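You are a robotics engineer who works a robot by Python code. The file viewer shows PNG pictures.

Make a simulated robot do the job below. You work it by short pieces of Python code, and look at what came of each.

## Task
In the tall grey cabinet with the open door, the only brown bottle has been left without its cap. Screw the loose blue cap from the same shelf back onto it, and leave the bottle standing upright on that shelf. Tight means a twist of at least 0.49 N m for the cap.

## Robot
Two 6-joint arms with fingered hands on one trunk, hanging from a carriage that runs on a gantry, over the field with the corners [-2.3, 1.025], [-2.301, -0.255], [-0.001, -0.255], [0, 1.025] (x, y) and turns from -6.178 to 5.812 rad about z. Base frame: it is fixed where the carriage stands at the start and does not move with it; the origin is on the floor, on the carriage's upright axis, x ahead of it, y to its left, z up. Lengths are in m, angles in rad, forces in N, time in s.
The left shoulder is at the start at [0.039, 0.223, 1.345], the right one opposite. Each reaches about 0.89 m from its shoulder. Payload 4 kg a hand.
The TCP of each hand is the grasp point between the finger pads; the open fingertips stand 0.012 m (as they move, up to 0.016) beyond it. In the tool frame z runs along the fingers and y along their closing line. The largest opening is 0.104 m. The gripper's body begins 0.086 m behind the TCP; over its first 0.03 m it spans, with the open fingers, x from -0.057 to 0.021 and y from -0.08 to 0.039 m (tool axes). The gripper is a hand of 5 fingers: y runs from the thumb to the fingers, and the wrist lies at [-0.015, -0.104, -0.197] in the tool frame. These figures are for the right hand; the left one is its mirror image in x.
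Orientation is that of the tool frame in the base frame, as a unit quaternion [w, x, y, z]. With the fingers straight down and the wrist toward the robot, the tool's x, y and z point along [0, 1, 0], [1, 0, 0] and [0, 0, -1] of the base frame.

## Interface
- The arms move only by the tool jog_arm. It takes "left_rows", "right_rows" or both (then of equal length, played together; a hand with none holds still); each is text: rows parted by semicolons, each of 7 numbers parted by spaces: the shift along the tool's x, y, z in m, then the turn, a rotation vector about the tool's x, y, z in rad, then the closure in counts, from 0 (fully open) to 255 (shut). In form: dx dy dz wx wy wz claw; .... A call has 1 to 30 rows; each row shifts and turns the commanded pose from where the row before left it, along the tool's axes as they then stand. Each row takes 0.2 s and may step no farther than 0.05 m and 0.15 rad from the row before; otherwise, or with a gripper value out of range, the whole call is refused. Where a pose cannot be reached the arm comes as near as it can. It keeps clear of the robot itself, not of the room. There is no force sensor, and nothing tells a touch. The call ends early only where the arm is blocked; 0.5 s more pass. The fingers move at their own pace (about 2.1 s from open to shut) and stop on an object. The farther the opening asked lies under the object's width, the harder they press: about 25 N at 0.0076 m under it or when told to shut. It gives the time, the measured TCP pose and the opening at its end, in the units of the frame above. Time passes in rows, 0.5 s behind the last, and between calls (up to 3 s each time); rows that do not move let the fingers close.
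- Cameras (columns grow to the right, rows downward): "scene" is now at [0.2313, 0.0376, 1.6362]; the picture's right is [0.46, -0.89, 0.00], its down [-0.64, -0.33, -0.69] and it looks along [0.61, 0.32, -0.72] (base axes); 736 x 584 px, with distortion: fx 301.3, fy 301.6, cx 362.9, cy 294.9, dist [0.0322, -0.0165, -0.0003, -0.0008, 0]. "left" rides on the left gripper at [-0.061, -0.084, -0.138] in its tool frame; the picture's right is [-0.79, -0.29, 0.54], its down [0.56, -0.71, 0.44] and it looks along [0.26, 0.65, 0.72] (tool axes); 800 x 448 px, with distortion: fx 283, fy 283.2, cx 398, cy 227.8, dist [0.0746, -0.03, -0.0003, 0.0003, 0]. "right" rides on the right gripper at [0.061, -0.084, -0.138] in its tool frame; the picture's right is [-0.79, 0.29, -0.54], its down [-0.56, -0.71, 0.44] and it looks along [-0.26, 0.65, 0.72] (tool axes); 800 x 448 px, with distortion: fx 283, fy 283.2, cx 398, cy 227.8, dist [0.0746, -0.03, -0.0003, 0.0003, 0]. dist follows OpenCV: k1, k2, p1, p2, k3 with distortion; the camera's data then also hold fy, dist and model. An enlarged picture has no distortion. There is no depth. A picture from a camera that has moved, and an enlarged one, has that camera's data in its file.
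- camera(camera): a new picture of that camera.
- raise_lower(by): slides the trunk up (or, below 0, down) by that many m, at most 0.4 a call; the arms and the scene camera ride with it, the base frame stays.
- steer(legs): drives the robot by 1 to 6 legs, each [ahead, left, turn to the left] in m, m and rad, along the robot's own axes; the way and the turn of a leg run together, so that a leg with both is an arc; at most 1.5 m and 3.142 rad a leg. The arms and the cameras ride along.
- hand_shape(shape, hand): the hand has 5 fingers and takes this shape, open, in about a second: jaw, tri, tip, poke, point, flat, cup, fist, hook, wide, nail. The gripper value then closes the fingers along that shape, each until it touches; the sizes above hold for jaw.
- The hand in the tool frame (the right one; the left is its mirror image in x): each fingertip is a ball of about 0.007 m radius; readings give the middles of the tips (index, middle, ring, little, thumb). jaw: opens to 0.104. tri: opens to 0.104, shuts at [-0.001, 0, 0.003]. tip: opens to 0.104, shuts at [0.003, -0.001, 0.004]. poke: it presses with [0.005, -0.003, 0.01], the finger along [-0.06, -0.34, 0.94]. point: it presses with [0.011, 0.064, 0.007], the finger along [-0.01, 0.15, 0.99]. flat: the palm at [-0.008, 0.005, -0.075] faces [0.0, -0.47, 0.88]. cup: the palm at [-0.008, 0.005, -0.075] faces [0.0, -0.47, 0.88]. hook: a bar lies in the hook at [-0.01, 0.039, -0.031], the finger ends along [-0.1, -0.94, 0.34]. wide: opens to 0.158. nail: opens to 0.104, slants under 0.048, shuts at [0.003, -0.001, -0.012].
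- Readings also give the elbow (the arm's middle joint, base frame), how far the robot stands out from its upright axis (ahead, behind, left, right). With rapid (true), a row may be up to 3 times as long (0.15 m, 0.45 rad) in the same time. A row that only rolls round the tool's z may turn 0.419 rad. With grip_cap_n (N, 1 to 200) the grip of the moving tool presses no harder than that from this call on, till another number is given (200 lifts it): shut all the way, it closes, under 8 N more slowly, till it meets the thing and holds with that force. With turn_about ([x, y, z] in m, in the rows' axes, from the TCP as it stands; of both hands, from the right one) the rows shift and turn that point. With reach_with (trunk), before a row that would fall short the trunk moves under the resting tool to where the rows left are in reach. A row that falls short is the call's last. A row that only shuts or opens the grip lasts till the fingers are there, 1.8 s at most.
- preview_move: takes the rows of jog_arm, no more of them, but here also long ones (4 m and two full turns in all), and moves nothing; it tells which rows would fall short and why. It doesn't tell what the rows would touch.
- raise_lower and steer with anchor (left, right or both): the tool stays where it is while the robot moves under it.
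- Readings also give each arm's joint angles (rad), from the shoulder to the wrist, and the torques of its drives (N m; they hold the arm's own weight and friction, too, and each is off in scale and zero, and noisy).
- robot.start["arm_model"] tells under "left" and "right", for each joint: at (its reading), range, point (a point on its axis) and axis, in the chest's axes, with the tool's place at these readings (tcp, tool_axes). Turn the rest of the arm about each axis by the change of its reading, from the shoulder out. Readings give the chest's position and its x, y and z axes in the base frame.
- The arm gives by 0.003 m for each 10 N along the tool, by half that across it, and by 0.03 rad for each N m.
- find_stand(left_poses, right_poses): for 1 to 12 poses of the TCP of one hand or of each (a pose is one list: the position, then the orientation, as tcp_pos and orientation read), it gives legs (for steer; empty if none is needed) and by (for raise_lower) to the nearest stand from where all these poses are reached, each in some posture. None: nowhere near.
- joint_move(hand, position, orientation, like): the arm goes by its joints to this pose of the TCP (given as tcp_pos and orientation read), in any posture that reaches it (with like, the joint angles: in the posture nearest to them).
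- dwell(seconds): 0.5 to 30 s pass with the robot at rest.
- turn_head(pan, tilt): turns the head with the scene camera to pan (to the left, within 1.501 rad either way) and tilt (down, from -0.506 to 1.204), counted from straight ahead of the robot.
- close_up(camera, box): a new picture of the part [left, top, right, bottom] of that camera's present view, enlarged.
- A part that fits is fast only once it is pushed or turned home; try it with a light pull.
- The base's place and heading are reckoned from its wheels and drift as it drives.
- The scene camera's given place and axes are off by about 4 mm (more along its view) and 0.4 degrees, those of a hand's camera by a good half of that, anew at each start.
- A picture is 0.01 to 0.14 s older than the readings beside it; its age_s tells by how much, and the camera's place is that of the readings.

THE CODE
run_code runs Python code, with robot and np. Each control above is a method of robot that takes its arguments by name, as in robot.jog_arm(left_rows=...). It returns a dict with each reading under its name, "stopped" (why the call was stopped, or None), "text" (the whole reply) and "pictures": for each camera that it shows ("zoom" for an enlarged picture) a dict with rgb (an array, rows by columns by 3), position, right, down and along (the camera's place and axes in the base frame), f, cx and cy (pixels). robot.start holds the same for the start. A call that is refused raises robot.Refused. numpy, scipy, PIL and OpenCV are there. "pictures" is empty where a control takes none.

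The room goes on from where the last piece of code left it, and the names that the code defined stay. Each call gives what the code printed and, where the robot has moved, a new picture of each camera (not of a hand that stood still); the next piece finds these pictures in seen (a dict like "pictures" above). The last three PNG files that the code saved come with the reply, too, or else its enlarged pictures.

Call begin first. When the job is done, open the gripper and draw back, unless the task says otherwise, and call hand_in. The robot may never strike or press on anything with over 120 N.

Request:
begin()

```text
The code runs in /workdir/runs/start0.
time: 0.0
left_tcp_pos: [0.5227, 0.2802, 1.1297]
left_orientation: [-0.001, 0.708, 0.707, 0.001]
left_gripper_width: 0.1037
left_shape: jaw
left_fingertips: [[-0.0113, 0.0583, 0.0032], [0.0108, 0.0589, 0.0043], [0.0299, 0.0591, 0.0], [0.055, 0.0544, -0.0178], [0.0006, -0.0592, 0.001]]
left_joint angles: [0.55, 0.044, 0.0, 2.103, 0.049, -2.007, 0.024]
left_joint torques: [13.64, 0.83, 0.27, 4.65, -0.33, 0.79, -0.06]
left_elbow: [0.2433, 0.2392, 1.0674]
right_tcp_pos: [0.5686, -0.2612, 1.1182]
right_orientation: [0.0, 0.707, 0.707, 0.0]
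right_gripper_width: 0.1036
right_shape: jaw
right_fingertips: [[0.0103, 0.0574, 0.0032], [-0.0092, 0.0599, 0.0043], [-0.0311, 0.0588, -0.0001], [-0.0549, 0.0552, -0.0177], [-0.0008, -0.0584, 0.0023]]
right_joint angles: [0.613, -0.038, 0.0, 1.915, -0.042, -1.881, -0.014]
right_joint torques: [19.04, -1.45, 1.88, 7.23, -0.4, 1.13, -0.03]
right_elbow: [0.2648, -0.2084, 1.0799]
trunk travel left (down, up): [-0.518, 0.282]
robot x, y, heading: [0.0004, -0.0029, -0.001]
stands out: [0.645, 0.094, 0.342, 0.322]
chest position: [-0.0, 0.0005, 1.3463]
chest axes: [[1.0, 0.0, 0.0], [0.0, 1.0, 0.0], [0.0, 0.0, 1.0]]
head pan, tilt: [0.482, 0.808]
at 0 s; pictures: scene, right, left
```

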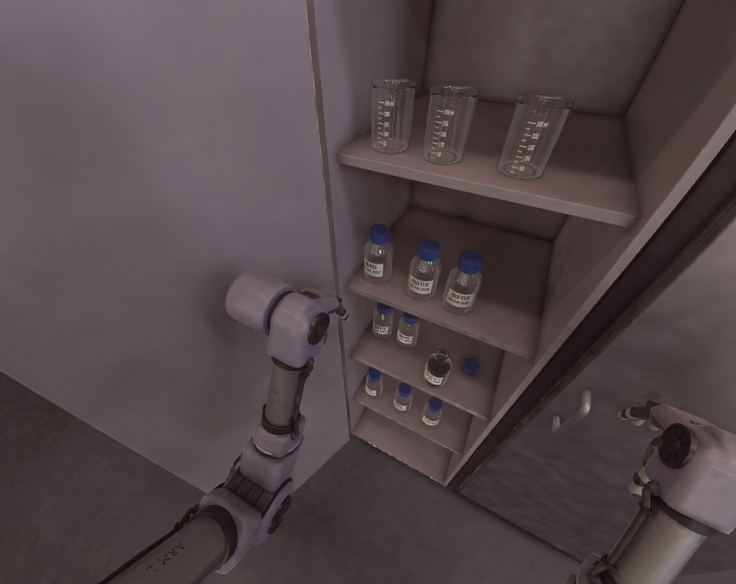

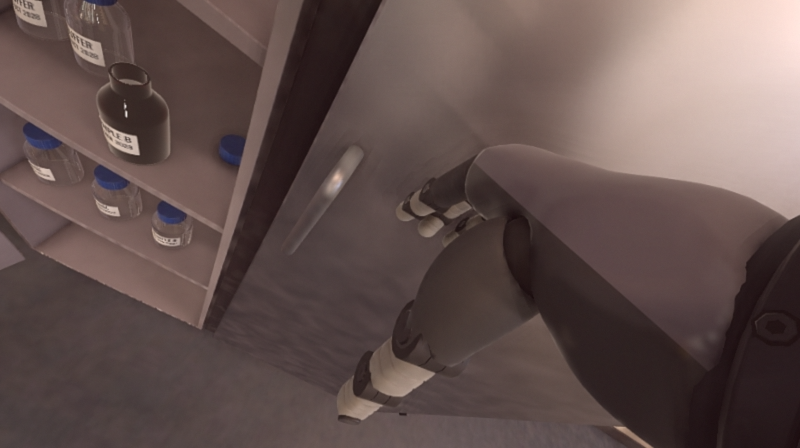

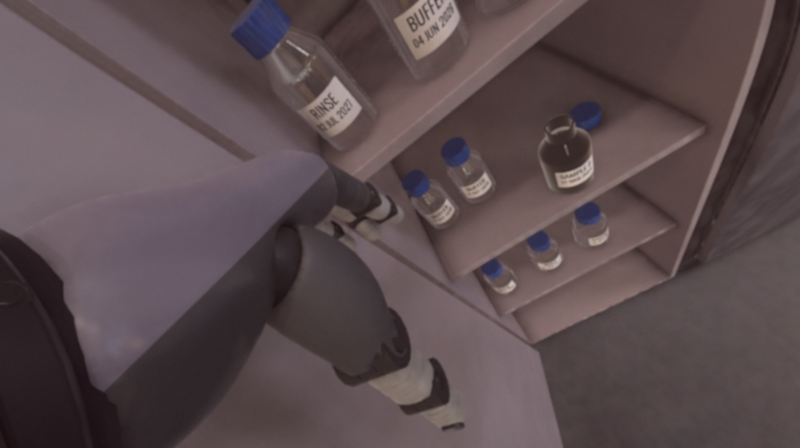

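```python
import json
s=robot.start
for k,v in s.items():
    if k not in('pictures','text'): print(k, v)
for k,v in s['pictures'].items():
    print(k,{a:(b if a!='rgb' else b.shape) for a,b in v.items()})
r=robot.close_up(camera='scene',box=[340,290,520,440])
print({a:(b if a!='rgb' else b.shape) for a,b in r['pictures']['zoom'].items()})
z1=r['pictures']['zoom']
r=robot.close_up(camera='right',box=[60,30,290,220]); z2=r['pictures']['zoom']
r=robot.close_up(camera='left',box=[490,70,670,220]); z3=r['pictures']['zoom']
```

```text
stopped None
time 0.0
left_tcp_pos [0.5227, 0.2802, 1.1297]
left_orientation [-0.001, 0.708, 0.707, 0.001]
left_gripper_width 0.1037
left_shape jaw
left_fingertips [[-0.0113, 0.0583, 0.0032], [0.0108, 0.0589, 0.0043], [0.0299, 0.0591, 0.0], [0.055, 0.0544, -0.0178], [0.0006, -0.0592, 0.001]]
left_joint angles [0.55, 0.044, 0.0, 2.103, 0.049, -2.007, 0.024]
left_joint torques [13.64, 0.83, 0.27, 4.65, -0.33, 0.79, -0.06]
left_elbow [0.2433, 0.2392, 1.0674]
right_tcp_pos [0.5686, -0.2612, 1.1182]
right_orientation [0.0, 0.707, 0.707, 0.0]
right_gripper_width 0.1036
right_shape jaw
right_fingertips [[0.0103, 0.0574, 0.0032], [-0.0092, 0.0599, 0.0043], [-0.0311, 0.0588, -0.0001], [-0.0549, 0.0552, -0.0177], [-0.0008, -0.0584, 0.0023]]
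right_joint angles [0.613, -0.038, 0.0, 1.915, -0.042, -1.881, -0.014]
right_joint torques [19.04, -1.45, 1.88, 7.23, -0.4, 1.13, -0.03]
right_elbow [0.2648, -0.2084, 1.0799]
trunk travel left (down, up) [-0.518, 0.282]
robot x, y, heading [0.0004, -0.0029, -0.001]
stands out [0.645, 0.094, 0.342, 0.322]
chest position [-0.0, 0.0005, 1.3463]
chest axes [[1.0, 0.0, 0.0], [0.0, 1.0, 0.0], [0.0, 0.0, 1.0]]
head pan, tilt [0.482, 0.808]
arm_model {'left': {'at': [0.5503, 0.04363, 0.0, 2.10382, 0.04852, -2.00765, 0.02391], 'range': [[-1.15192, 2.96706], [-0.40143, 2.56563], [0.0, 0.0], [0.03491, 2.51327], [-2.86234, 2.86234], [-2.00713, 2.00713], [-3.00197, 3.00197]], 'point': [[0.04, 0.1524, 0.0], [0.04, 0.223, 0.0], [0.0939, 0.2275, -0.0879], [0.2456, 0.238, -0.2772], [0.3186, 0.237, -0.204], [0.4183, 0.2949, -0.0177], [0.4514, 0.2948, -0.0616]], 'axis': [[0.0, -1.0, 0.0], [0.8523, 0.0, 0.523], [0.0, 0.0, 0.0], [0.0228, -0.999, -0.0372], [-0.4685, 0.0222, -0.8832], [-0.02, -0.9997, -0.0145], [-0.602, 0.0004, 0.7985]], 'slides': [False, False, False, False, False, False, False], 'tcp': [0.5228, 0.2798, -0.2149], 'tool_axes': [[0.0008, 1.0, 0.0001], [1.0, -0.0008, 0.0003], [0.0003, 0.0001, -1.0]]}, 'right': {'at': [0.61348, -0.03927, 0.0, 1.91428, -0.04119, -1.88181, -0.01396], 'range': [[-1.15192, 2.96706], [-0.40143, 2.56563], [0.0, 0.0], [0.03491, 2.51327], [-2.86234, 2.86234], [-2.00713, 2.00713], [-3.00197, 3.00197]], 'point': [[0.04, -0.1523, 0.0], [0.04, -0.223, 0.0], [0.0994, -0.2189, -0.0843], [0.2627, -0.2095, -0.2637], [0.3444, -0.2097, -0.2004], [0.4647, -0.275, -0.0292], [0.4978, -0.275, -0.0732]], 'axis': [[0.0, -1.0, 0.0], [-0.8177, 0.0, -0.5757], [0.0, 0.0, 0.0], [0.0226, -0.9992, -0.0321], [0.5761, -0.0132, 0.8173], [-0.011, -0.9999, -0.0084], [0.6018, 0.0001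, -0.7986]], 'slides': [False, False, False, False, False, False, False], 'tcp': [0.5691, -0.26, -0.2265], 'tool_axes': [[0.0, 1.0, 0.0], [1.0, 0.0, 0.0], [0.0, 0.0, -1.0]]}}
scene {'position': array([0.2313, 0.0376, 1.6362]), 'right': array([ 0.4629, -0.8864,  0.    ]), 'down': array([-0.6413, -0.3349, -0.6904]), 'along': array([ 0.6119,  0.3196, -0.7235]), 'f': 301.3, 'cx': 362.9, 'cy': 294.9, 'fy': 301.6, 'dist': array([ 0.0322, -0.0165, -0.0003, -0.0008,  0.    ]), 'model': 'radial', 'age_s': 0.038, 'rgb': (584, 736, 3)}
right {'position': array([ 0.4857, -0.1988,  1.2565]), 'right': array([ 0.2884, -0.7892,  0.5422]), 'down': array([-0.7061, -0.5578, -0.4362]), 'along': array([ 0.6467, -0.2571, -0.7181]), 'f': 283.0, 'cx': 398.0, 'cy': 227.8, 'fy': 283.2, 'dist': array([ 0.0746, -0.03  , -0.0003,  0.0003,  0.    ]), 'model': 'radial', 'age_s': 0.018, 'rgb': (448, 800, 3)}
left {'position': array([0.4376, 0.2184, 1.2672]), 'right': array([-0.2882, -0.7886, -0.5433]), 'down': array([-0.7057,  0.5584, -0.4361]), 'along': array([ 0.6472,  0.2578, -0.7174]), 'f': 283.0, 'cx': 398.0, 'cy': 227.8, 'fy': 283.2, 'dist': array([ 0.0746, -0.03  , -0.0003,  0.0003,  0.    ]), 'model': 'radial', 'age_s': 0.033, 'rgb': (448, 800, 3)}
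{'position': array([0.2313, 0.0376, 1.6362]), 'right': array([ 0.4629, -0.8864,  0.    ]), 'down': array([-0.6413, -0.3349, -0.6904]), 'along': array([ 0.6119,  0.3196, -0.7235]), 'f': 1177.8, 'cx': 107.4, 'cy': 19.2, 'age_s': 0.038, 'rgb': (582, 736, 3)}
at 0 s; pictures: 002_zoom.png, 003_zoom.png, 004_zoom.png
```

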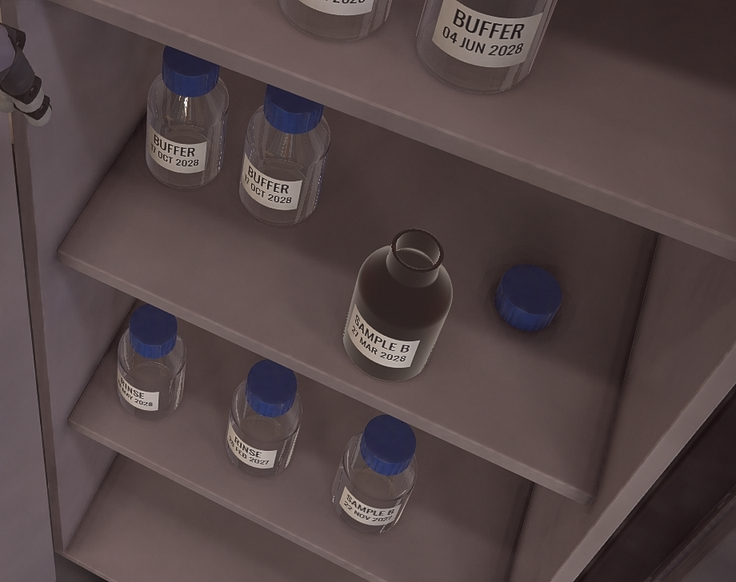

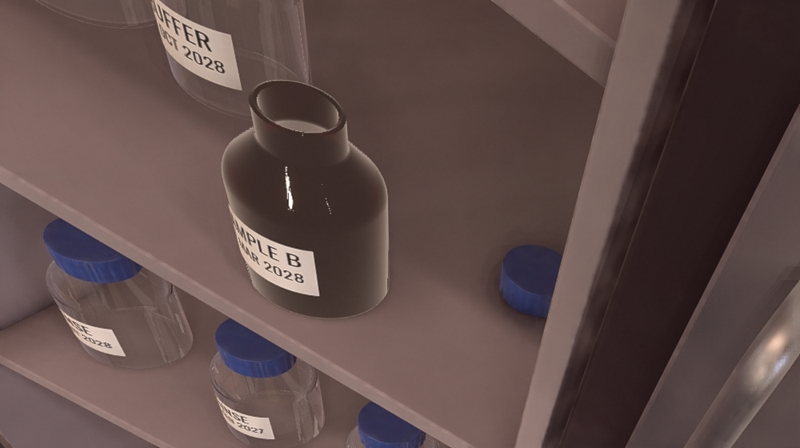

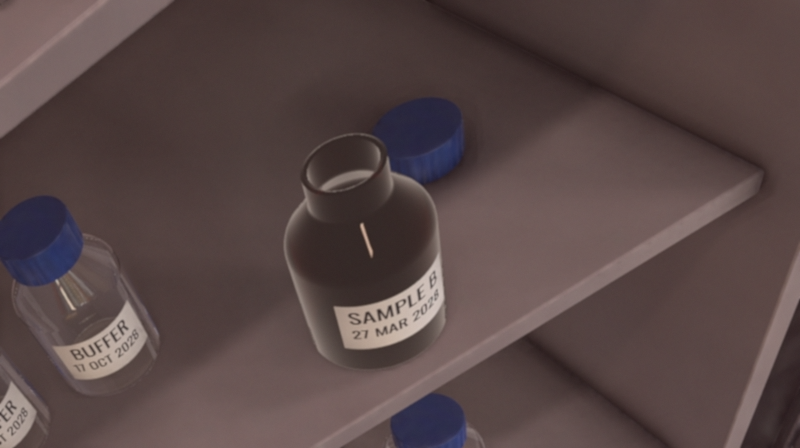

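```python
import cv2
from PIL import Image, ImageDraw
from scipy.spatial.transform import Rotation as Rot
np.set_printoptions(precision=4,suppress=True,linewidth=160)
def ray(p,u,v):
    f=p['f'];fy=p.get('fy',f)
    if 'dist' in p and p['dist'] is not None:
        K=np.array([[f,0,p['cx']],[0,fy,p['cy']],[0,0,1]])
        x,y=cv2.undistortPoints(np.array([[[u,v]]],float),K,np.array(p['dist']))[0,0]
    else: x,y=(u-p['cx'])/f,(v-p['cy'])/fy
    d=np.array(p['along'])+x*np.array(p['right'])+y*np.array(p['down'])
    return np.array(p['position']),d/np.linalg.norm(d)
def proj(p,P):
    P=np.atleast_2d(P)-np.array(p['position'])
    c=np.stack([P@p['right'],P@p['down'],P@p['along']],1)
    f=p['f'];fy=p.get('fy',f)
    K=np.array([[f,0,p['cx']],[0,fy,p['cy']],[0,0,1]])
    d=np.array(p['dist']) if 'dist' in p else np.zeros(5)
    return cv2.projectPoints(c,np.zeros(3),np.zeros(3),K,d)[0][:,0]
def tri(*obs):
    A=np.zeros((3,3));b=np.zeros(3);R=[]
    for p,u,v in obs:
        o,d=ray(p,u,v);M=np.eye(3)-np.outer(d,d);A+=M;b+=M@o;R.append((o,M))
    X=np.linalg.solve(A,b)
    return X,np.array([np.linalg.norm(M@(X-o)) for o,M in R])
def onz(p,u,v,z):
    o,d=ray(p,u,v);return o+d*(z-o[2])/d[2]
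def onax(p,u,v,ax,z):
    o,d=ray(p,u,v);return o+d*(z-o[ax])/d[ax]
S0=s['pictures']
print('mouth',tri((z1,417,250),(z2,297,107),(z3,345,163)))
print('cap top',tri((z1,529,289),(z3,419,125),(z2,535,267)))
print('shelf corner R top',tri((z1,594,496),(z3,762,170)))
print('shelf corner L top',tri((z1,59,250),(S0['left'],453,277)))
print('buffer1 cap',tri((S0['scene'],386,305),(S0['left'],415,179)))
print('floor corner R',tri((S0['scene'],447,486),(S0['left'],672,277),(S0['right'],200,328)))
print('floor corner L',tri((S0['scene'],352,433),(S0['left'],530,342)))
print('rinse cap upper',tri((S0['scene'],379,229),(S0['left'],257,18)))
```

```text
mouth (array([0.7439, 0.0595, 0.9128]), array([0.0042, 0.0039, 0.004 ]))
cap top (array([ 0.8245, -0.0277,  0.8078]), array([0.0046, 0.0038, 0.0042]))
shelf corner R top (array([ 0.706 , -0.1218,  0.7581]), array([0.001, 0.001]))
shelf corner L top (array([0.6976, 0.329 , 0.7747]), array([0.0022, 0.0022]))
buffer1 cap (array([0.8669, 0.2827, 0.8798]), array([0.0017, 0.0017]))
floor corner R (array([ 0.6739, -0.1263,  0.1206]), array([0.0137, 0.0079, 0.0081]))
floor corner L (array([0.6952, 0.3444, 0.0429]), array([0.0023, 0.0023]))
rinse cap upper (array([0.7841, 0.2829, 1.2282]), array([0.0005, 0.0005]))
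at 0 s; pictures: none, as the robot has not moved
```

```python
print('door free bottom',onz(S0['scene'],240,520,0.05),onz(S0['scene'],275,500,0.05),onz(S0['scene'],350,438,0.05))
print('handle top',tri((S0['scene'],587,393),(S0['right'],357,150)))
print('handle bot',tri((S0['scene'],555,430),(S0['right'],289,251)))
print('fridge bottom L',tri((S0['scene'],458,490),(S0['right'],217,333)))
r=robot.turn_head(pan=1.1,tilt=0.7); A=r['pictures']['scene']; Image.fromarray(A['rgb']).save('a.png')
r=robot.turn_head(pan=-0.6,tilt=0.7); B=r['pictures']['scene']; Image.fromarray(B['rgb']).save('b.png')
r=robot.turn_head(pan=0.0,tilt=0.8); C=r['pictures']['scene']
print(A['position'],B['position'],C['position'])
```

```text
door free bottom [0.1723 0.5902 0.05  ] [0.2953 0.5047 0.05  ] [0.6695 0.3388 0.05  ]
handle top (array([ 0.6288, -0.1968,  1.1339]), array([0.001, 0.001]))
handle bot (array([ 0.6101, -0.1992,  1.0073]), array([0.0001, 0.0001]))
fridge bottom L (array([ 0.6699, -0.174 ,  0.1778]), array([0.0062, 0.0062]))
Traceback (most recent call last):
  File "code3", line 6, in <module>
    r=robot.turn_head(pan=1.1,tilt=0.7); A=r['pictures']['scene']; Image.fromarray(A['rgb']).save('a.png')
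                                           ~~~~~~~~~~~~~^^^^^^^^^
KeyError: 'scene'
at 1 s; pictures: scene
```

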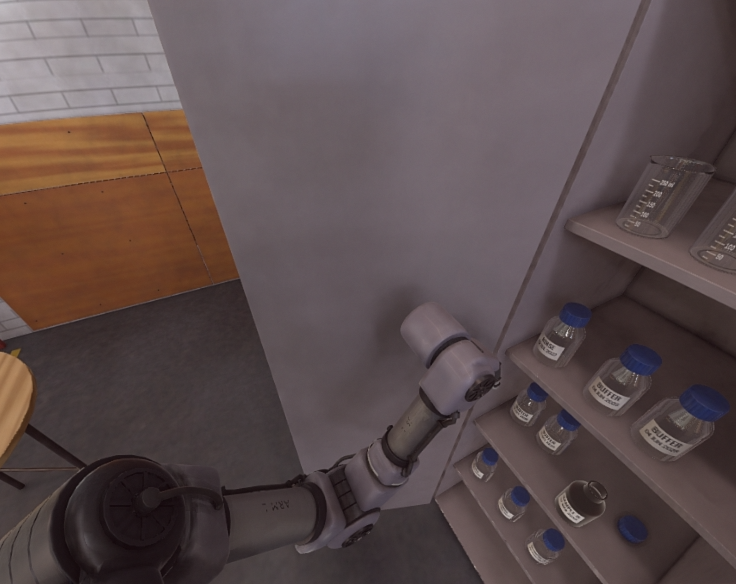

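```python
def cam(c='scene'):
    return robot.camera(camera=c)['pictures'][c]
A=cam()
r=robot.turn_head(pan=-0.6,tilt=0.7); B=cam(); Image.fromarray(B['rgb']).save('b.png')
r=robot.turn_head(pan=0.0,tilt=0.8); C=cam()
print(A['position'],B['position'],C['position'])
print(r['text'])
```

```text
[0.1984 0.0766 1.6454] [ 0.2305 -0.0484  1.6454] [ 0.2411 -0.      1.6371]
time: 4.9
left_tcp_pos: [0.5226, 0.2802, 1.1297]
left_orientation: [-0.001, 0.708, 0.706, 0.001]
left_gripper_width: 0.1037
left_shape: jaw
left_fingertips: [[-0.0113, 0.0583, 0.0032], [0.0108, 0.0589, 0.0043], [0.0299, 0.0591, 0.0], [0.055, 0.0544, -0.0178], [0.0006, -0.0592, 0.001]]
left_joint angles: [0.55, 0.044, 0.0, 2.103, 0.049, -2.007, 0.024]
left_joint torques: [13.38, 0.91, 0.24, 4.67, -0.35, 0.78, -0.06]
left_elbow: [0.2433, 0.2392, 1.0674]
right_tcp_pos: [0.5686, -0.2612, 1.1181]
right_orientation: [0.0, 0.707, 0.707, 0.0]
right_gripper_width: 0.1036
right_shape: jaw
right_fingertips: [[0.0103, 0.0574, 0.0032], [-0.0092, 0.0599, 0.0043], [-0.0311, 0.0588, -0.0001], [-0.0549, 0.0552, -0.0177], [-0.0008, -0.0584, 0.0023]]
right_joint angles: [0.613, -0.038, 0.0, 1.915, -0.042, -1.881, -0.014]
right_joint torques: [18.73, -1.38, 1.66, 7.23, -0.45, 1.15, -0.03]
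right_elbow: [0.2648, -0.2084, 1.0799]
trunk travel left (down, up): [-0.518, 0.282]
robot x, y, heading: [0.0004, -0.0029, -0.001]
stands out: [0.645, 0.094, 0.342, 0.322]
chest position: [-0.0, 0.0005, 1.3462]
chest axes: [[1.0, 0.0, 0.0], [0.0, 1.0, 0.0], [0.0, 0.0, 1.0]]
head pan, tilt: [0.0, 0.798]
at 5 s; pictures: scene, b.png
```

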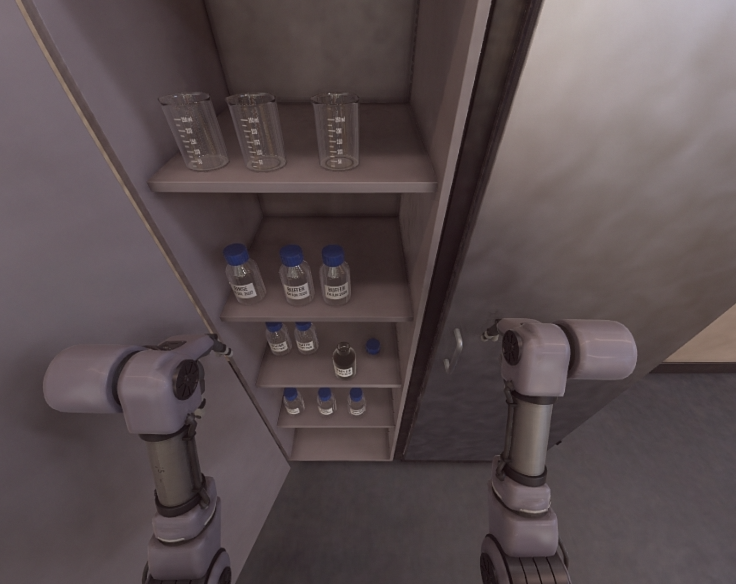

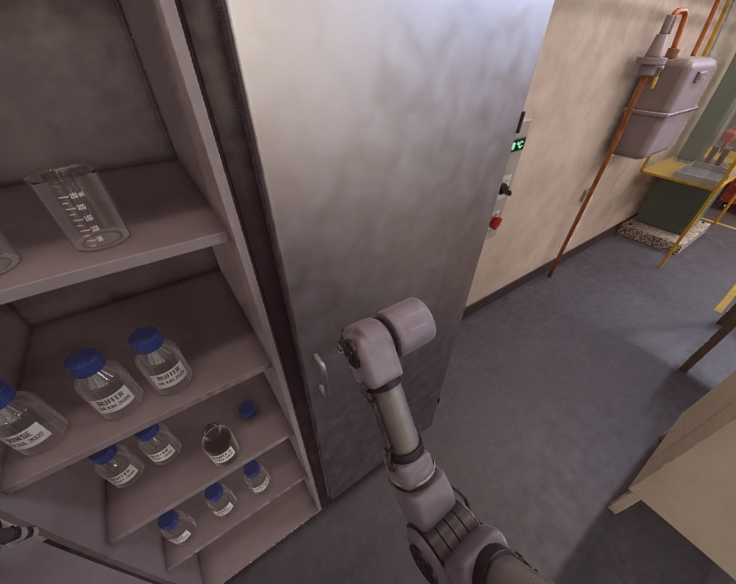

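```python
AM=s['arm_model']
def fk(h,q,full=False):
    m=AM[h];R=np.eye(3);t=np.zeros(3);pts=[];axs=[]
    for i in range(7):
        a=np.array(m['axis'][i]);p=np.array(m['point'][i])
        pts.append(R@p+t);axs.append(R@a)
        if i==2: continue
        Ri=Rot.from_rotvec(a/np.linalg.norm(a)*(q[i]-m['at'][i])).as_matrix()
        t=t+R@(p-Ri@p);R=R@Ri
    P=R@np.array(m['tcp'])+t;T=R@np.array(m['tool_axes']).T
    return (P,T,np.array(pts),np.array(axs)) if full else (P,T)
IDX=[0,1,3,4,5,6]
def ik(h,P,T,q0,it=60):
    q=np.array(q0,float);rg=np.array(AM[h]['range'])
    for k in range(it):
        p,t,pts,axs=fk(h,q,True)
        e=np.r_[P-p,0.3*Rot.from_matrix(T@t.T).as_rotvec()]
        if np.linalg.norm(e)<1e-5:break
        J=np.array([np.r_[np.cross(axs[i],p-pts[i]),0.3*axs[i]] for i in IDX]).T
        dq=np.linalg.solve(J.T@J+1e-5*np.eye(6),J.T@e)
        dq*=min(1,0.4/np.abs(dq).max())
        q[IDX]+=dq;q=np.clip(q,rg[:,0],rg[:,1])
    return q,np.linalg.norm(e)
def q2R(q): return Rot.from_quat([q[1],q[2],q[3],q[0]]).as_matrix()
def R2q(R):
    q=Rot.from_matrix(R).as_quat();return [float(q[3]),float(q[0]),float(q[1]),float(q[2])]
def Rz(a): return Rot.from_rotvec([0,0,a]).as_matrix()
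def Ry(a): return Rot.from_rotvec([0,a,0]).as_matrix()
def Rx(a): return Rot.from_rotvec([a,0,0]).as_matrix()
DOWN=np.array([[0,1,0],[1,0,0],[0,0,-1]],float).T
for h in('left','right'):
    p,t,pts,axs=fk(h,AM[h]['at'],True)
    print(h,(pts-p)@t, (axs@t)[4:])
print('shelf1 R top',tri((C,412,317),(B,270,365),(S0['scene'],533,354)))
print('shelf1 L top',tri((C,221,316),(A,506,350),(S0['scene'],346,285)))
print('shelf0 R top',tri((C,401,384),(B,292,432),(S0['scene'],489,417),(S0['left'],705,125)))
print('shelf2 R top',tri((C,437,182),(B,227,232),(S0['scene'],637,216)))
print('door corner',onz(A,310,500,0.02),onz(C,290,463,0.02),onz(C,236,584,0.02))
for p,a,b in((A,(150,0),(300,472)),(S0['scene'],(0,372),(205,492))):
    o,d=ray(p,*a);o,d2=ray(p,*b);print(o,d[:2]/np.linalg.norm(d[:2]),d2[:2]/np.linalg.norm(d2[:2]))
```

```text
left [[-0.1278 -0.4826 -0.2151]
 [-0.0572 -0.4827 -0.2151]
 [-0.0526 -0.4288 -0.1271]
 [-0.042  -0.2772  0.0622]
 [-0.043  -0.2042 -0.011 ]
 [ 0.015  -0.1045 -0.1972]
 [ 0.015  -0.0714 -0.1533]] [[ 0.0217 -0.4688  0.8831]
 [-0.9997 -0.0192  0.0144]
 [-0.     -0.6018 -0.7987]]
right [[ 0.1077 -0.5291 -0.2265]
 [ 0.037  -0.5291 -0.2265]
 [ 0.0411 -0.4697 -0.1422]
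 [ 0.0505 -0.3064  0.0372]
 [ 0.0503 -0.2247 -0.0261]
 [-0.015  -0.1044 -0.1973]
 [-0.015  -0.0713 -0.1533]] [[-0.0132  0.5761 -0.8173]
 [-0.9999 -0.011   0.0084]
 [ 0.0001  0.6018  0.7986]]
shelf1 R top (array([ 0.6718, -0.108 ,  1.1233]), array([0.0018, 0.0057, 0.0047]))
shelf1 L top (array([0.7066, 0.3352, 1.0883]), array([0.0001, 0.0005, 0.0006]))
shelf0 R top (array([ 0.7028, -0.1186,  0.7632]), array([0.0013, 0.0057, 0.0056, 0.001 ]))
shelf2 R top (array([ 0.6776, -0.1097,  1.43  ]), array([0.0015, 0.0025, 0.0022]))
door corner [0.1933 0.6027 0.02  ] [0.6858 0.3511 0.02  ] [0.2675 0.4866 0.02  ]
[0.1984 0.0766 1.6454] [0.0054 1.    ] [-0.0153  0.9999]
[0.2313 0.0376 1.6362] [-0.0773  0.997 ] [-0.0712  0.9975]
at 5 s; pictures: none, as the robot has not moved
```

```python
def SIDE(yaw,pitch=0):  # left hand, tool x down, tool z heading=yaw
    z=np.array([np.cos(yaw),np.sin(yaw),0]);x=np.array([0,0,-1.]);y=np.cross(z,x)
    return np.stack([x,y,z],1)
def toch(st,P,T):
    x,y,hd,z=st;R=Rz(hd);return R.T@(np.array(P)-[x,y,z]),R.T@T
def sol(h,st,P,T,seeds=None):
    p,t=toch(st,P,T);out=[]
    if seeds is None: seeds=[[0.6,0.2,0,1.2,a,b,c] for a in(-1.5,0,1.5) for b in(-1,1) for c in(-1.5,0,1.5)]
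    for sd in seeds:
        q,e=ik(h,p,t,sd)
        if e<1e-3 and not any(np.abs(q-o).max()<0.05 for o in out): out.append(q)
    return out
def elb(h,st,q):
    pts=fk(h,q,True)[2];return pts@Rz(st[2]).T+[st[0],st[1],st[3]]
for st in[(0,0.05,0.35,1.05),(0,0.1,0.45,1.1),(0,0.0,0.0,1.1)]:
    print('stand',st)
    for yaw in(-0.5,-0.8):
        for q in sol('left',st,[0.744,0.06,0.835],SIDE(yaw)): print(' L',yaw,q,elb('left',st,q)[3])
    for q in sol('right',st,[0.825,-0.028,0.785],DOWN): print(' R',q,elb('right',st,q)[3])
```

```text
stand (0, 0.05, 0.35, 1.05)
 R [ 1.0377  0.0884  0.      0.856  -0.1329 -1.2742  0.2862] [ 0.4162 -0.0678  0.9019]
stand (0, 0.1, 0.45, 1.1)
 R [ 0.8315  0.3077  0.      1.0463  0.0364 -1.2736  0.2867] [ 0.4149 -0.063   0.9014]
stand (0, 0.0, 0.0, 1.1)
 L -0.5 [ 0.4701 -0.2661  0.      0.9925 -2.1026 -0.3039 -2.8341] [0.2174 0.1325 0.8177]
 L -0.5 [ 0.4357 -0.2595  0.      1.3759  2.2146  0.3148 -0.9106] [0.2078 0.1347 0.8113]
 L -0.8 [ 0.4732 -0.3266  0.      1.2223  0.0079 -0.1474  1.2734] [0.2155 0.1126 0.8237]
 L -0.8 [ 0.4803 -0.2803  0.      1.0499 -0.8587  0.0283  2.1814] [0.2197 0.1278 0.8207]
at 5 s; pictures: none, as the robot has not moved
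```

```python
def margin(h,q):
    rg=np.array(AM[h]['range']);return np.minimum(q-rg[:,0],rg[:,1]-q)[IDX].min()
st=(0,0,0,0)
for dz in(-0.2,-0.35):
  for x in(0.45,0.55):
    for y in(-0.12,-0.05,0.03):
        okR=[];q=np.array([0.3,0,0,1.6,0,-1.3,0])
        for psi in np.arange(-0.8,2.9,0.2):
            ss=sol('right',st,[x,y,dz],Rz(psi)@DOWN,[q,[0.3,0.3,0,1.6,0,-1.3,0]])
            if ss: q=ss[0];okR.append(round(psi,1))
        okL=[]
        for yaw in np.arange(-2.4,0.3,0.2):
            ss=sol('left',st,[x,y,dz-0.07],SIDE(yaw),[[0.3,0,0,1.4,1.5,0.5,0],[0.3,0,0,1.4,-1.5,-0.5,2.8],[0.3,0,0,1.4,1.5,-0.5,0]])
            if ss: okL.append(round(yaw,1))
        print(dz,x,y,'R',(okR[0],okR[-1],len(okR)) if okR else None,'L',(okL[0],okL[-1],len(okL)) if okL else None)
```

```text
-0.2 0.45 -0.12 R None L (np.float64(-2.4), np.float64(-2.2), 2)
-0.2 0.45 -0.05 R None L (np.float64(-2.4), np.float64(-1.8), 4)
-0.2 0.45 0.03 R None L (np.float64(-2.4), np.float64(-1.4), 6)
-0.2 0.55 -0.12 R None L (np.float64(-2.4), np.float64(-1.8), 4)
-0.2 0.55 -0.05 R None L (np.float64(-2.4), np.float64(-1.6), 5)
-0.2 0.55 0.03 R None L (np.float64(-2.4), np.float64(-1.2), 7)
-0.35 0.45 -0.12 R (np.float64(0.8), np.float64(1.0), 2) L (np.float64(-2.4), np.float64(-1.6), 5)
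-0.35 0.45 -0.05 R None L (np.float64(-2.4), np.float64(-1.2), 7)
-0.35 0.45 0.03 R None L (np.float64(-2.4), np.float64(-0.8), 9)
-0.35 0.55 -0.12 R (np.float64(0.4), np.float64(1.4), 6) L (np.float64(-1.8), np.float64(-1.4), 3)
-0.35 0.55 -0.05 R (np.float64(1.0), np.float64(1.6), 4) L (np.float64(-2.0), np.float64(-0.8), 7)
-0.35 0.55 0.03 R None L (np.float64(-2.0), np.float64(-0.8), 7)
at 5 s; pictures: none, as the robot has not moved
```

```python
import time
def track(h,P,Tf,a0,q0,lo,hi,step=0.1):
    res=[a0,a0]
    for k,sg in enumerate((-1,1)):
        q=q0.copy();a=a0
        while lo<a<hi:
            qn,e=ik(h,np.array(P),Tf(a+sg*step),q,it=15)
            if e>1e-3 or margin(h,qn)<0.02 or np.abs(qn-q).max()>0.6:break
            q=qn;a+=sg*step;res[k]=a
    return np.round(res,1)
t0=time.time()
for dz in(-0.3,-0.42,-0.54):
  for x in(0.45,0.55,0.62):
    for y in(-0.2,-0.14,-0.08):
        out=[]
        for a0 in(0.9,):
            for q in sol('right',st,[x,y,dz],Rz(a0)@DOWN,[[0.3,0,0,1.4,0.5,-1.3,-0.5],[0.3,0,0,1.4,-2.5,1.3,2.5]]):
                out.append((round(q[4],1),track('right',[x,y,dz],lambda a:Rz(a)@DOWN,a0,q,-2,3.2)))
        outL=[]
        for q in sol('left',st,[x,y,dz-0.07],SIDE(-1.9),[[0.3,0,0,1.4,1.5,-1,0],[0.3,0,0,1.4,-1.5,1,2.8]]):
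            outL.append((round(q[4],1),track('left',[x,y,dz-0.07],SIDE,-1.9,q,-3.2,0.5)))
        print(dz,x,y,'R',[(float(a),b.tolist()) for a,b in out],'L',[(float(a),b.tolist()) for a,b in outL])
print(time.time()-t0)
```

```text
-0.3 0.45 -0.2 R [(0.6, [0.1, 0.9]), (-2.2, [0.6, 1.5])] L []
-0.3 0.45 -0.14 R [(-2.4, [0.4, 1.5])] L [(1.2, [-2.5, -1.9]), (-1.7, [-2.5, -1.7])]
-0.3 0.45 -0.08 R [(-2.6, [0.7, 1.3])] L [(1.3, [-2.6, -1.6]), (-1.6, [-2.5, -1.4])]
-0.3 0.55 -0.2 R [(0.6, [-0.4, 1.2]), (-2.3, [0.4, 1.6])] L [(1.3, [-2.0, -1.9]), (-1.5, [-1.9, -1.8])]
-0.3 0.55 -0.14 R [(0.4, [0.3, 1.1]), (-2.5, [0.4, 1.7])] L [(1.3, [-2.1, -1.7]), (-1.5, [-2.0, -1.5])]
-0.3 0.55 -0.08 R [(0.1, [0.9, 1.2]), (-2.6, [0.6, 1.7])] L [(1.4, [-2.1, -1.4]), (-1.5, [-2.1, -1.3])]
-0.3 0.62 -0.2 R [(0.5, [-1.8, 1.6]), (-2.4, [0.2, 2.1])] L []
-0.3 0.62 -0.14 R [(0.4, [-0.1, 1.7]), (-2.5, [0.4, 2.1])] L []
-0.3 0.62 -0.08 R [(0.2, [0.5, 2.1]), (-2.6, [0.6, 2.1])] L []
-0.42 0.45 -0.2 R [(0.5, [-0.1, 1.5]), (-2.3, [0.4, 1.9])] L [(1.5, [-1.9, -1.7])]
-0.42 0.45 -0.14 R [(0.3, [0.5, 1.5]), (-2.4, [0.4, 1.9])] L [(1.5, [-2.0, -1.4]), (-1.4, [-1.9, -1.5])]
-0.42 0.45 -0.08 R [(-2.6, [0.6, 1.9])] L [(1.6, [-2.1, -0.8]), (-1.4, [-2.0, -1.3])]
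-0.42 0.55 -0.2 R [(0.5, [-2.0, 1.8]), (-2.3, [0.2, 2.3])] L []
-0.42 0.55 -0.14 R [(0.4, [0.1, 1.9]), (-2.5, [0.4, 2.6])] L []
-0.42 0.55 -0.08 R [(0.2, [0.6, 2.1]), (-2.6, [0.6, 2.6])] L []
-0.42 0.62 -0.2 R [(0.5, [-1.9, 1.8]), (-2.4, [0.2, 1.7])] L []
-0.42 0.62 -0.14 R [(0.4, [-0.4, 1.8]), (-2.5, [0.4, 1.7])] L []
-0.42 0.62 -0.08 R [(0.3, [0.3, 1.8]), (-2.6, [0.6, 1.7])] L []
-0.54 0.45 -0.2 R [(0.5, [-0.9, 2.1]), (-2.3, [0.2, 2.6])] L []
-0.54 0.45 -0.14 R [(0.4, [0.1, 2.2]), (-2.4, [0.4, 2.6])] L []
-0.54 0.45 -0.08 R [(0.2, [0.7, 3.2]), (-2.6, [0.6, 2.6])] L []
-0.54 0.55 -0.2 R [(0.5, [-2.0, 1.9]), (-2.3, [0.2, 1.8])] L []
-0.54 0.55 -0.14 R [(0.4, [-0.6, 2.0]), (-2.5, [0.4, 1.9])] L []
-0.54 0.55 -0.08 R [(0.3, [0.3, 1.9]), (-2.6, [0.5, 1.9])] L []
-0.54 0.62 -0.2 R [(0.6, [-1.3, 1.2]), (-2.3, [0.2, 1.1])] L []
-0.54 0.62 -0.14 R [(0.5, [-1.2, 1.3]), (-2.4, [0.4, 1.2])] L []
-0.54 0.62 -0.08 R [(0.4, [-0.3, 1.3]), (-2.5, [0.5, 1.2])] L []
9.479520320892334
at 5 s; pictures: none, as the robot has not moved
```

```python
last={'r':r}
GRIP={'left':0,'right':0}
def upd(r):
    if 'left_tcp_pos' in r: last['r']=r
    return r
def pose(h):
    r=last['r'];return np.array(r[h+'_tcp_pos']),q2R(r[h+'_orientation'])
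def joints(h): return np.array(last['r'][h+'_joint angles'])
def chest():
    r=last['r'];return np.array(r['chest position']),np.array(r['chest axes']).T
def mkrows(P0,T0,path,grip):
    rows=[];P,T=P0,T0
    for k,(Pn,Tn) in enumerate(path):
        d=T.T@(Pn-P);w=Rot.from_matrix(T.T@Tn).as_rotvec()
        g=grip[k] if hasattr(grip,'__len__') else grip
        rows.append(' '.join('%.5f'%x for x in np.r_[d,w])+' %d'%g);P,T=Pn,Tn
    return rows
def line(P0,T0,P1,T1,v=0.02,w=0.08,ease=True):
    rv=Rot.from_matrix(T0.T@T1).as_rotvec();P1=np.array(P1,float)
    n=int(max(1,np.ceil(np.linalg.norm(P1-P0)/v),np.ceil(np.linalg.norm(rv)/w)))
    ss=np.arange(1,n+1)/n
    if ease and n>=2:
        wts=np.r_[0.33,0.67,np.ones(n-1),0.67,0.33];ss=np.cumsum(wts)/wts.sum()
    return [(P0+(P1-P0)*a,T0@Rot.from_rotvec(rv*a).as_matrix()) for a in ss]
def checkpath(h,path,q=None):
    C,R=chest();q=joints(h) if q is None else q;worst=9;emax=0;jump=0
    for P,T in path:
        qn,e=ik(h,R.T@(P-C),R.T@T,q);jump=max(jump,np.abs(qn-q).max());q=qn;worst=min(worst,margin(h,q));emax=max(emax,e)
    return q,round(worst,3),round(emax,4),round(jump,2)
def play(h,path,grip=None,**kw):
    if grip is not None: GRIP[h]=grip
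    P0,T0=pose(h);rows=mkrows(P0,T0,path,GRIP[h])
    for i in range(0,len(rows),30):
        r=upd(robot.jog_arm(**{h+'_rows':';'.join(rows[i:i+30])},**kw))
        if r['stopped']: print('STOPPED',r['stopped']);break
    P,T=pose(h)
    print(h,'at',P,'err',P-path[-1][0],'rot',Rot.from_matrix(T@path[-1][1].T).as_rotvec(),'w',r[h+'_gripper_width'],'q',joints(h),'chest z',r['chest position'][2])
    return r
def goto(h,P,T=None,v=0.02,w=0.08,grip=None,dry=False,**kw):
    P0,T0=pose(h);T=T0 if T is None else T
    path=line(P0,T0,P,T,v,w);c=checkpath(h,path)
    if dry or c[2]>0.002 or c[3]>0.5: print('check',c);return None
    return play(h,path,grip,**kw)
def jpath(h,q1,n=None):
    C,R=chest();q0=joints(h);q1=np.array(q1,float)
    n=n or int(np.ceil(np.abs(q1-q0).max()/0.06))+2
    out=[]
    for a in np.arange(1,n+1)/n:
        p,t=fk(h,q0+(q1-q0)*a);out.append((C+R@p,R@t))
    return out
r=goto('right',[0.47,-0.28,0.99],DOWN)
r=goto('left',[0.47,0.26,1.0],DOWN)
print(r['text'])
```

```text
right at [ 0.469  -0.2778  0.9905] err [-0.001   0.0022  0.0005] rot [0. 0. 0.] w 0.1036 q [ 0.119  0.044  0.     2.168  0.037 -1.641  0.024] chest z 1.3462
left at [0.4694 0.261  1.0004] err [-0.0006  0.001   0.0004] rot [ 0.0028 -0.     -0.0028] w 0.1037 q [ 0.15  -0.054  0.     2.173 -0.047 -1.676 -0.031] chest z 1.3463
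time: 10.3
left_tcp_pos: [0.4694, 0.261, 1.0004]
left_orientation: [-0.001, 0.708, 0.706, 0.001]
left_gripper_width: 0.1037
left_shape: jaw
left_fingertips: [[-0.0113, 0.0583, 0.0032], [0.0108, 0.0589, 0.0043], [0.0299, 0.0591, 0.0], [0.055, 0.0544, -0.0178], [0.0006, -0.0592, 0.001]]
left_joint angles: [0.15, -0.054, 0.0, 2.173, -0.047, -1.676, -0.031]
left_joint torques: [9.2, 0.04, 0.32, 6.46, -0.42, 0.9, -0.01]
left_elbow: [0.1175, 0.2034, 1.0104]
right_tcp_pos: [0.4697, -0.2797, 0.9914]
right_orientation: [0.0, 0.707, 0.707, 0.0]
right_gripper_width: 0.1036
right_shape: jaw
right_fingertips: [[0.0103, 0.0574, 0.0032], [-0.0092, 0.0599, 0.0043], [-0.0311, 0.0588, -0.0001], [-0.0549, 0.0552, -0.0177], [-0.0008, -0.0584, 0.0023]]
right_joint angles: [0.12, 0.044, 0.0, 2.168, 0.037, -1.642, 0.024]
right_joint torques: [11.63, -0.28, 1.47, 8.33, -0.57, 1.1, 0.0]
right_elbow: [0.111, -0.2398, 1.0075]
left joints allow a turn about the tool's z of: [1.571, -0.175]
trunk travel left (down, up): [-0.518, 0.282]
robot x, y, heading: [0.0004, -0.0029, -0.001]
stands out: [0.546, 0.094, 0.322, 0.341]
chest position: [-0.0, 0.0004, 1.3463]
chest axes: [[1.0, 0.0, 0.0001], [0.0, 1.0, -0.0001], [-0.0001, 0.0001, 1.0]]
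head pan, tilt: [0.0, 0.798]
at 10 s; pictures: scene, right, left
```

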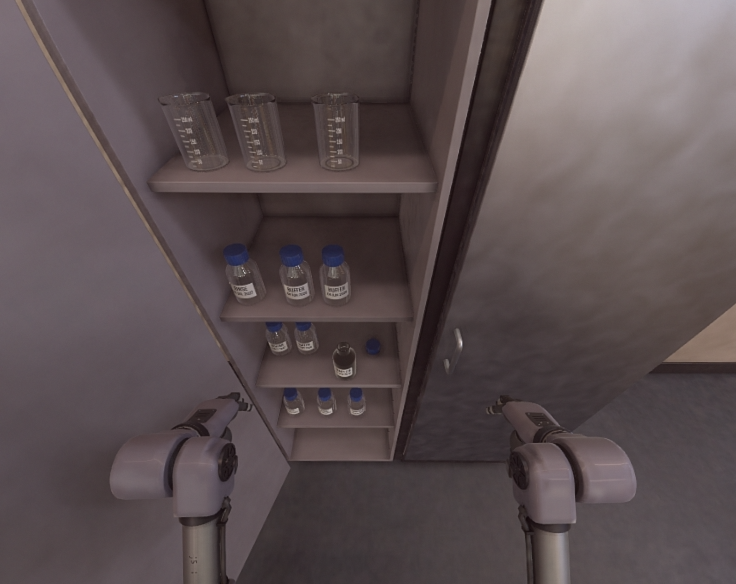

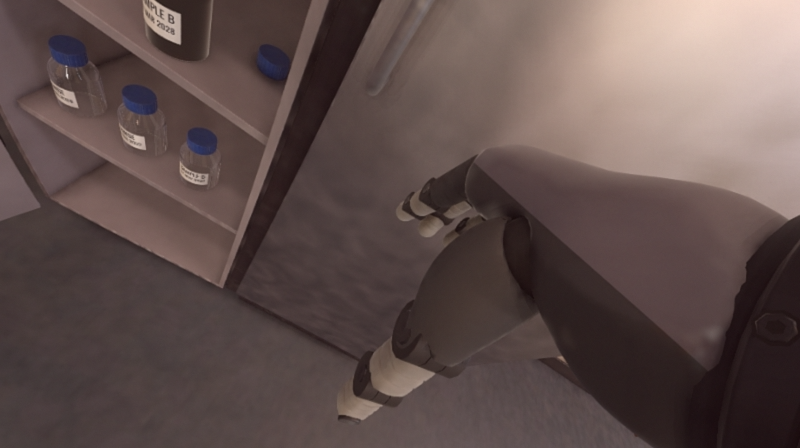

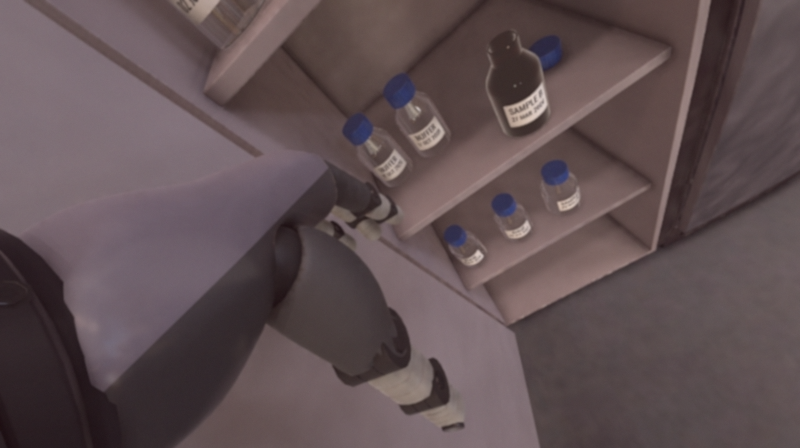

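```python
def zoom(c,box,name=None):
    z=robot.close_up(camera=c,box=[int(b) for b in box])['pictures']['zoom']
    if name: Image.fromarray(z['rgb']).save(name)
    return z
def zat(c,P,half,name=None,p=None):
    p=p or cam(c);u,v=proj(p,P)[0];H,W=p['rgb'].shape[:2];hh=half*H/W
    u=np.clip(u,half,W-half);v=np.clip(v,hh,H-hh)
    return zoom(c,[u-half,v-hh,u+half,v+hh],name)
Za=zoom('scene',[245,290,425,430],'a.png')
r=upd(robot.raise_lower(by=-0.3));print(r['stopped'],r['chest position'])
D=cam()
Zb=zat('scene',[0.76,0.1,0.83],150,'b.png')
```

```text
None [0.0002, -0.0001, 1.0446]
at 14 s; pictures: scene, right, left, a.png, b.png
```

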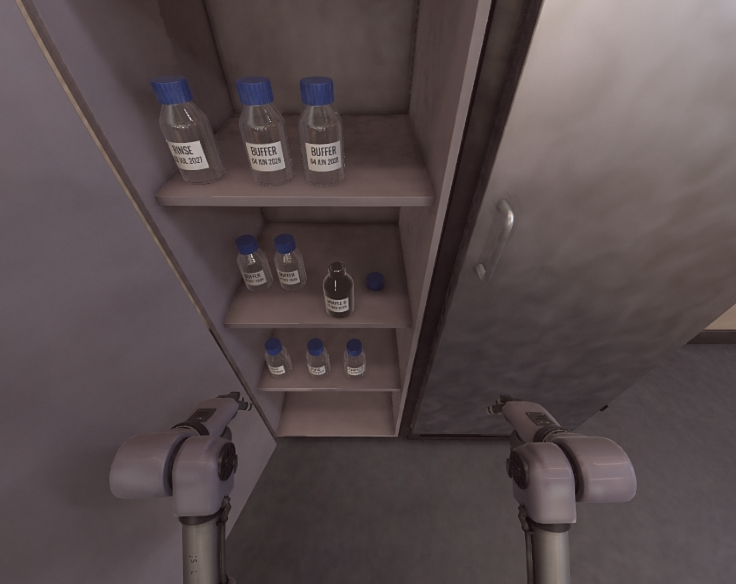

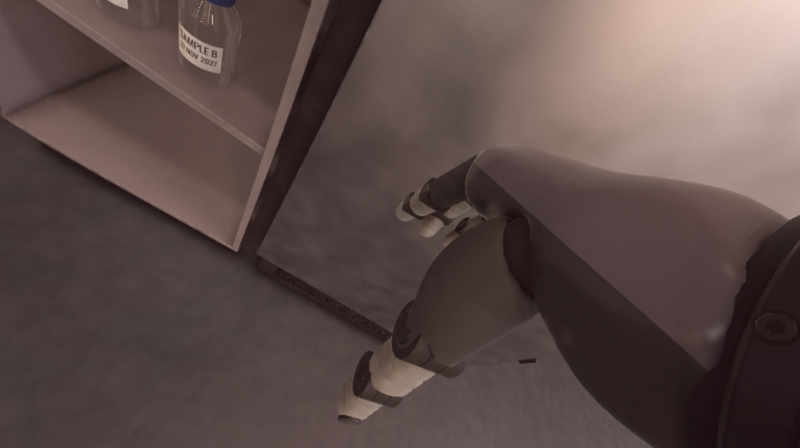

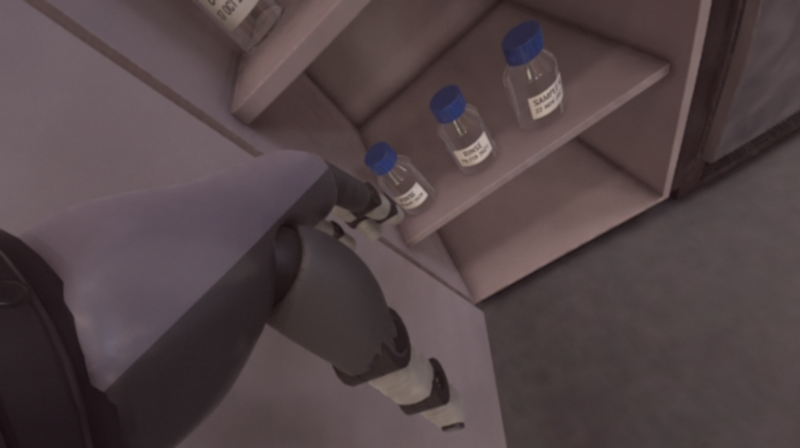

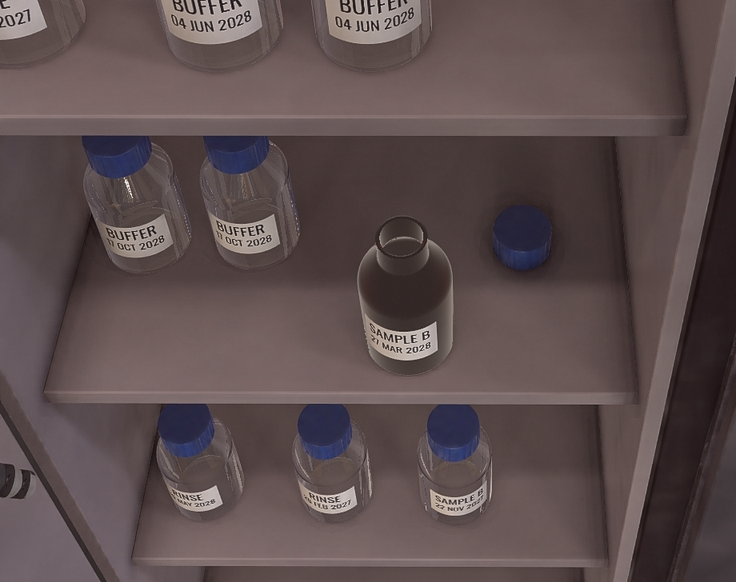

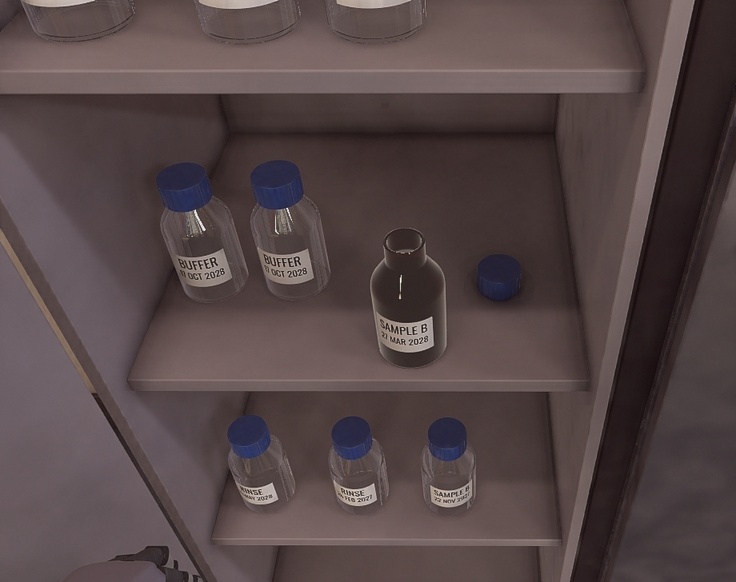

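```python
print('mouth',tri((Za,401,237),(Zb,404.5,241)))
print('cap top',tri((Za,523,228),(Zb,499.5,269)))
print('shelf R top',tri((Za,637,392),(Zb,589,380)),'bot',tri((Za,636,403),(Zb,587,391)))
print('shelf L top',tri((Za,44,391),(Zb,128,379)))
print('upper R top',tri((Za,687,116),(Zb,645,70)),'bot',tri((Za,684,135),(Zb,640,93)))
zs=0.77
for n,(u,v) in dict(bf=(412,367),buf1=(215,302),buf2=(298,300),capf=(499,302),back=(556,133)).items(): print(n,onz(Zb,u,v,zs))
for u in(384,425): print(onz(Zb,u,241,0.915))
for u in(477,522): print(onz(Zb,u,269,0.80))
print('wall front edge',onax(Zb,655,60,1,-0.12),onax(Zb,590,430,1,-0.12),onax(Zb,690,0,1,-0.138))
Zc=zat('scene',[0.78,0.02,0.83],62,'a.png')
```

```text
mouth (array([0.7419, 0.0561, 0.911 ]), array([0.0002, 0.0002]))
cap top (array([ 0.829 , -0.0341,  0.7975]), array([0.0007, 0.0007]))
shelf R top (array([ 0.6974, -0.1181,  0.7715]), array([0.0006, 0.0006])) bot (array([ 0.6976, -0.1186,  0.7537]), array([0.0009, 0.0009]))
shelf L top (array([0.6965, 0.3304, 0.7747]), array([0.0001, 0.0001]))
upper R top (array([ 0.696 , -0.1171,  1.0972]), array([0.0006, 0.0006])) bot (array([ 0.6958, -0.1169,  1.0806]), array([0.001, 0.001]))
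bf [0.7153 0.056  0.77  ]
buf1 [0.8066 0.2734 0.77  ]
buf2 [0.8096 0.1844 0.77  ]
capf [ 0.8064 -0.033   0.77  ]
back [ 1.1384 -0.122   0.77  ]
[0.7372 0.0737 0.915 ]
[0.7372 0.0379 0.915 ]
[ 0.8263 -0.0092  0.8   ]
[ 0.8263 -0.0573  0.8   ]
wall front edge [ 0.6892 -0.12    1.1078] [ 0.6678 -0.12    0.73  ] [ 0.7017 -0.138   1.1412]
at 14 s; pictures: a.png
```

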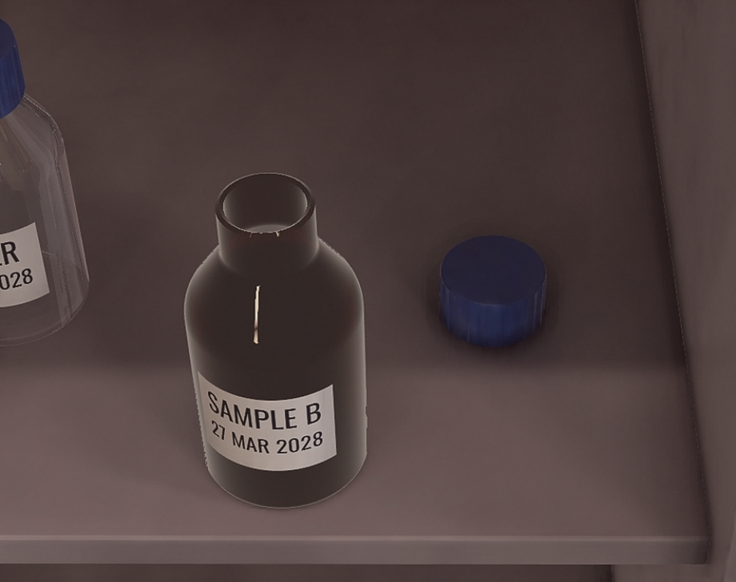

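```python
def circ(c,r,T=np.eye(3),n=60):
    a=np.linspace(0,2*np.pi,n);return np.array(c)+(np.stack([np.cos(a)*r,np.sin(a)*r,0*a],1))@T.T
def overlay(p,curves,name,scale=1):
    im=Image.fromarray(p['rgb']).resize((p['rgb'].shape[1]*scale,p['rgb'].shape[0]*scale),Image.LANCZOS);d=ImageDraw.Draw(im)
    for k,c in enumerate(curves):
        uv=(proj(p,c)+0.5)*scale-0.5
        for u,v in uv: d.ellipse([u-0.7,v-0.7,u+0.7,v+0.7],fill=['lime','yellow','red','cyan','magenta'][k%5])
    im.save(name)
bx,by=0.743,0.0562
overlay(Zc,[circ([bx,by,0.911],0.018),circ([bx,by,0.86],0.0345),circ([bx,by,0.773],0.0345),circ([0.829,-0.0335,0.797],0.024),circ([0.829,-0.0335,0.771],0.024)],'a.png')
C_,R_=chest();stn=(0,0,0,C_[2])
for yaw in(-0.9,-1.05,-1.2):
    T=SIDE(yaw)
    for P in([bx,by,0.839],np.array([bx,by,0.839])-0.07*T[:,2],[0.58,0.15,0.845],[0.58,0.08,0.855]):
        print(yaw,np.round(P,3),sol('left',stn,P,T,[[0.4,-0.2,0,1.4,1.3,-0.5,0]]))
```

```text
-0.9 [0.743 0.056 0.839] [array([ 0.509 , -0.3132,  0.    ,  1.4098,  0.2403, -0.4064,  1.0758])]
-0.9 [0.699 0.111 0.839] [array([ 0.3757, -0.2189,  0.    ,  1.6577,  0.3389, -0.5314,  1.0694])]
-0.9 [0.58  0.15  0.845] [array([ 0.0623, -0.1785,  0.    ,  2.1203,  0.3799, -0.6929,  1.0892])]
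-0.9 [0.58  0.08  0.855] []
-1.05 [0.743 0.056 0.839] [array([ 0.5438, -0.2188,  0.    ,  1.4203,  0.5831, -0.535 ,  0.8599])]
-1.05 [0.708 0.117 0.839] [array([ 0.435 , -0.0904,  0.    ,  1.6145,  0.6625, -0.6188,  0.917 ])]
-1.05 [0.58  0.15  0.845] [array([ 0.0913, -0.0187,  0.    ,  2.1036,  0.6246, -0.7342,  1.0593])]
-1.05 [0.58  0.08  0.855] [array([ 0.1126, -0.3279,  0.    ,  2.1051,  0.4757, -0.8341,  0.8905])]
-1.2 [0.743 0.056 0.839] [array([ 0.5973, -0.1268,  0.    ,  1.3717,  0.8679, -0.6499,  0.6985])]
-1.2 [0.718 0.121 0.839] [array([ 0.5156,  0.0208,  0.    ,  1.5132,  0.9721, -0.7044,  0.7517])]
-1.2 [0.58  0.15  0.845] [array([ 0.1313,  0.1268,  0.    ,  2.0602,  0.8892, -0.7621,  0.9917])]
-1.2 [0.58  0.08  0.855] [array([ 0.1578, -0.1749,  0.    ,  2.0759,  0.6885, -0.8933,  0.8955])]
at 14 s; pictures: a.png
```

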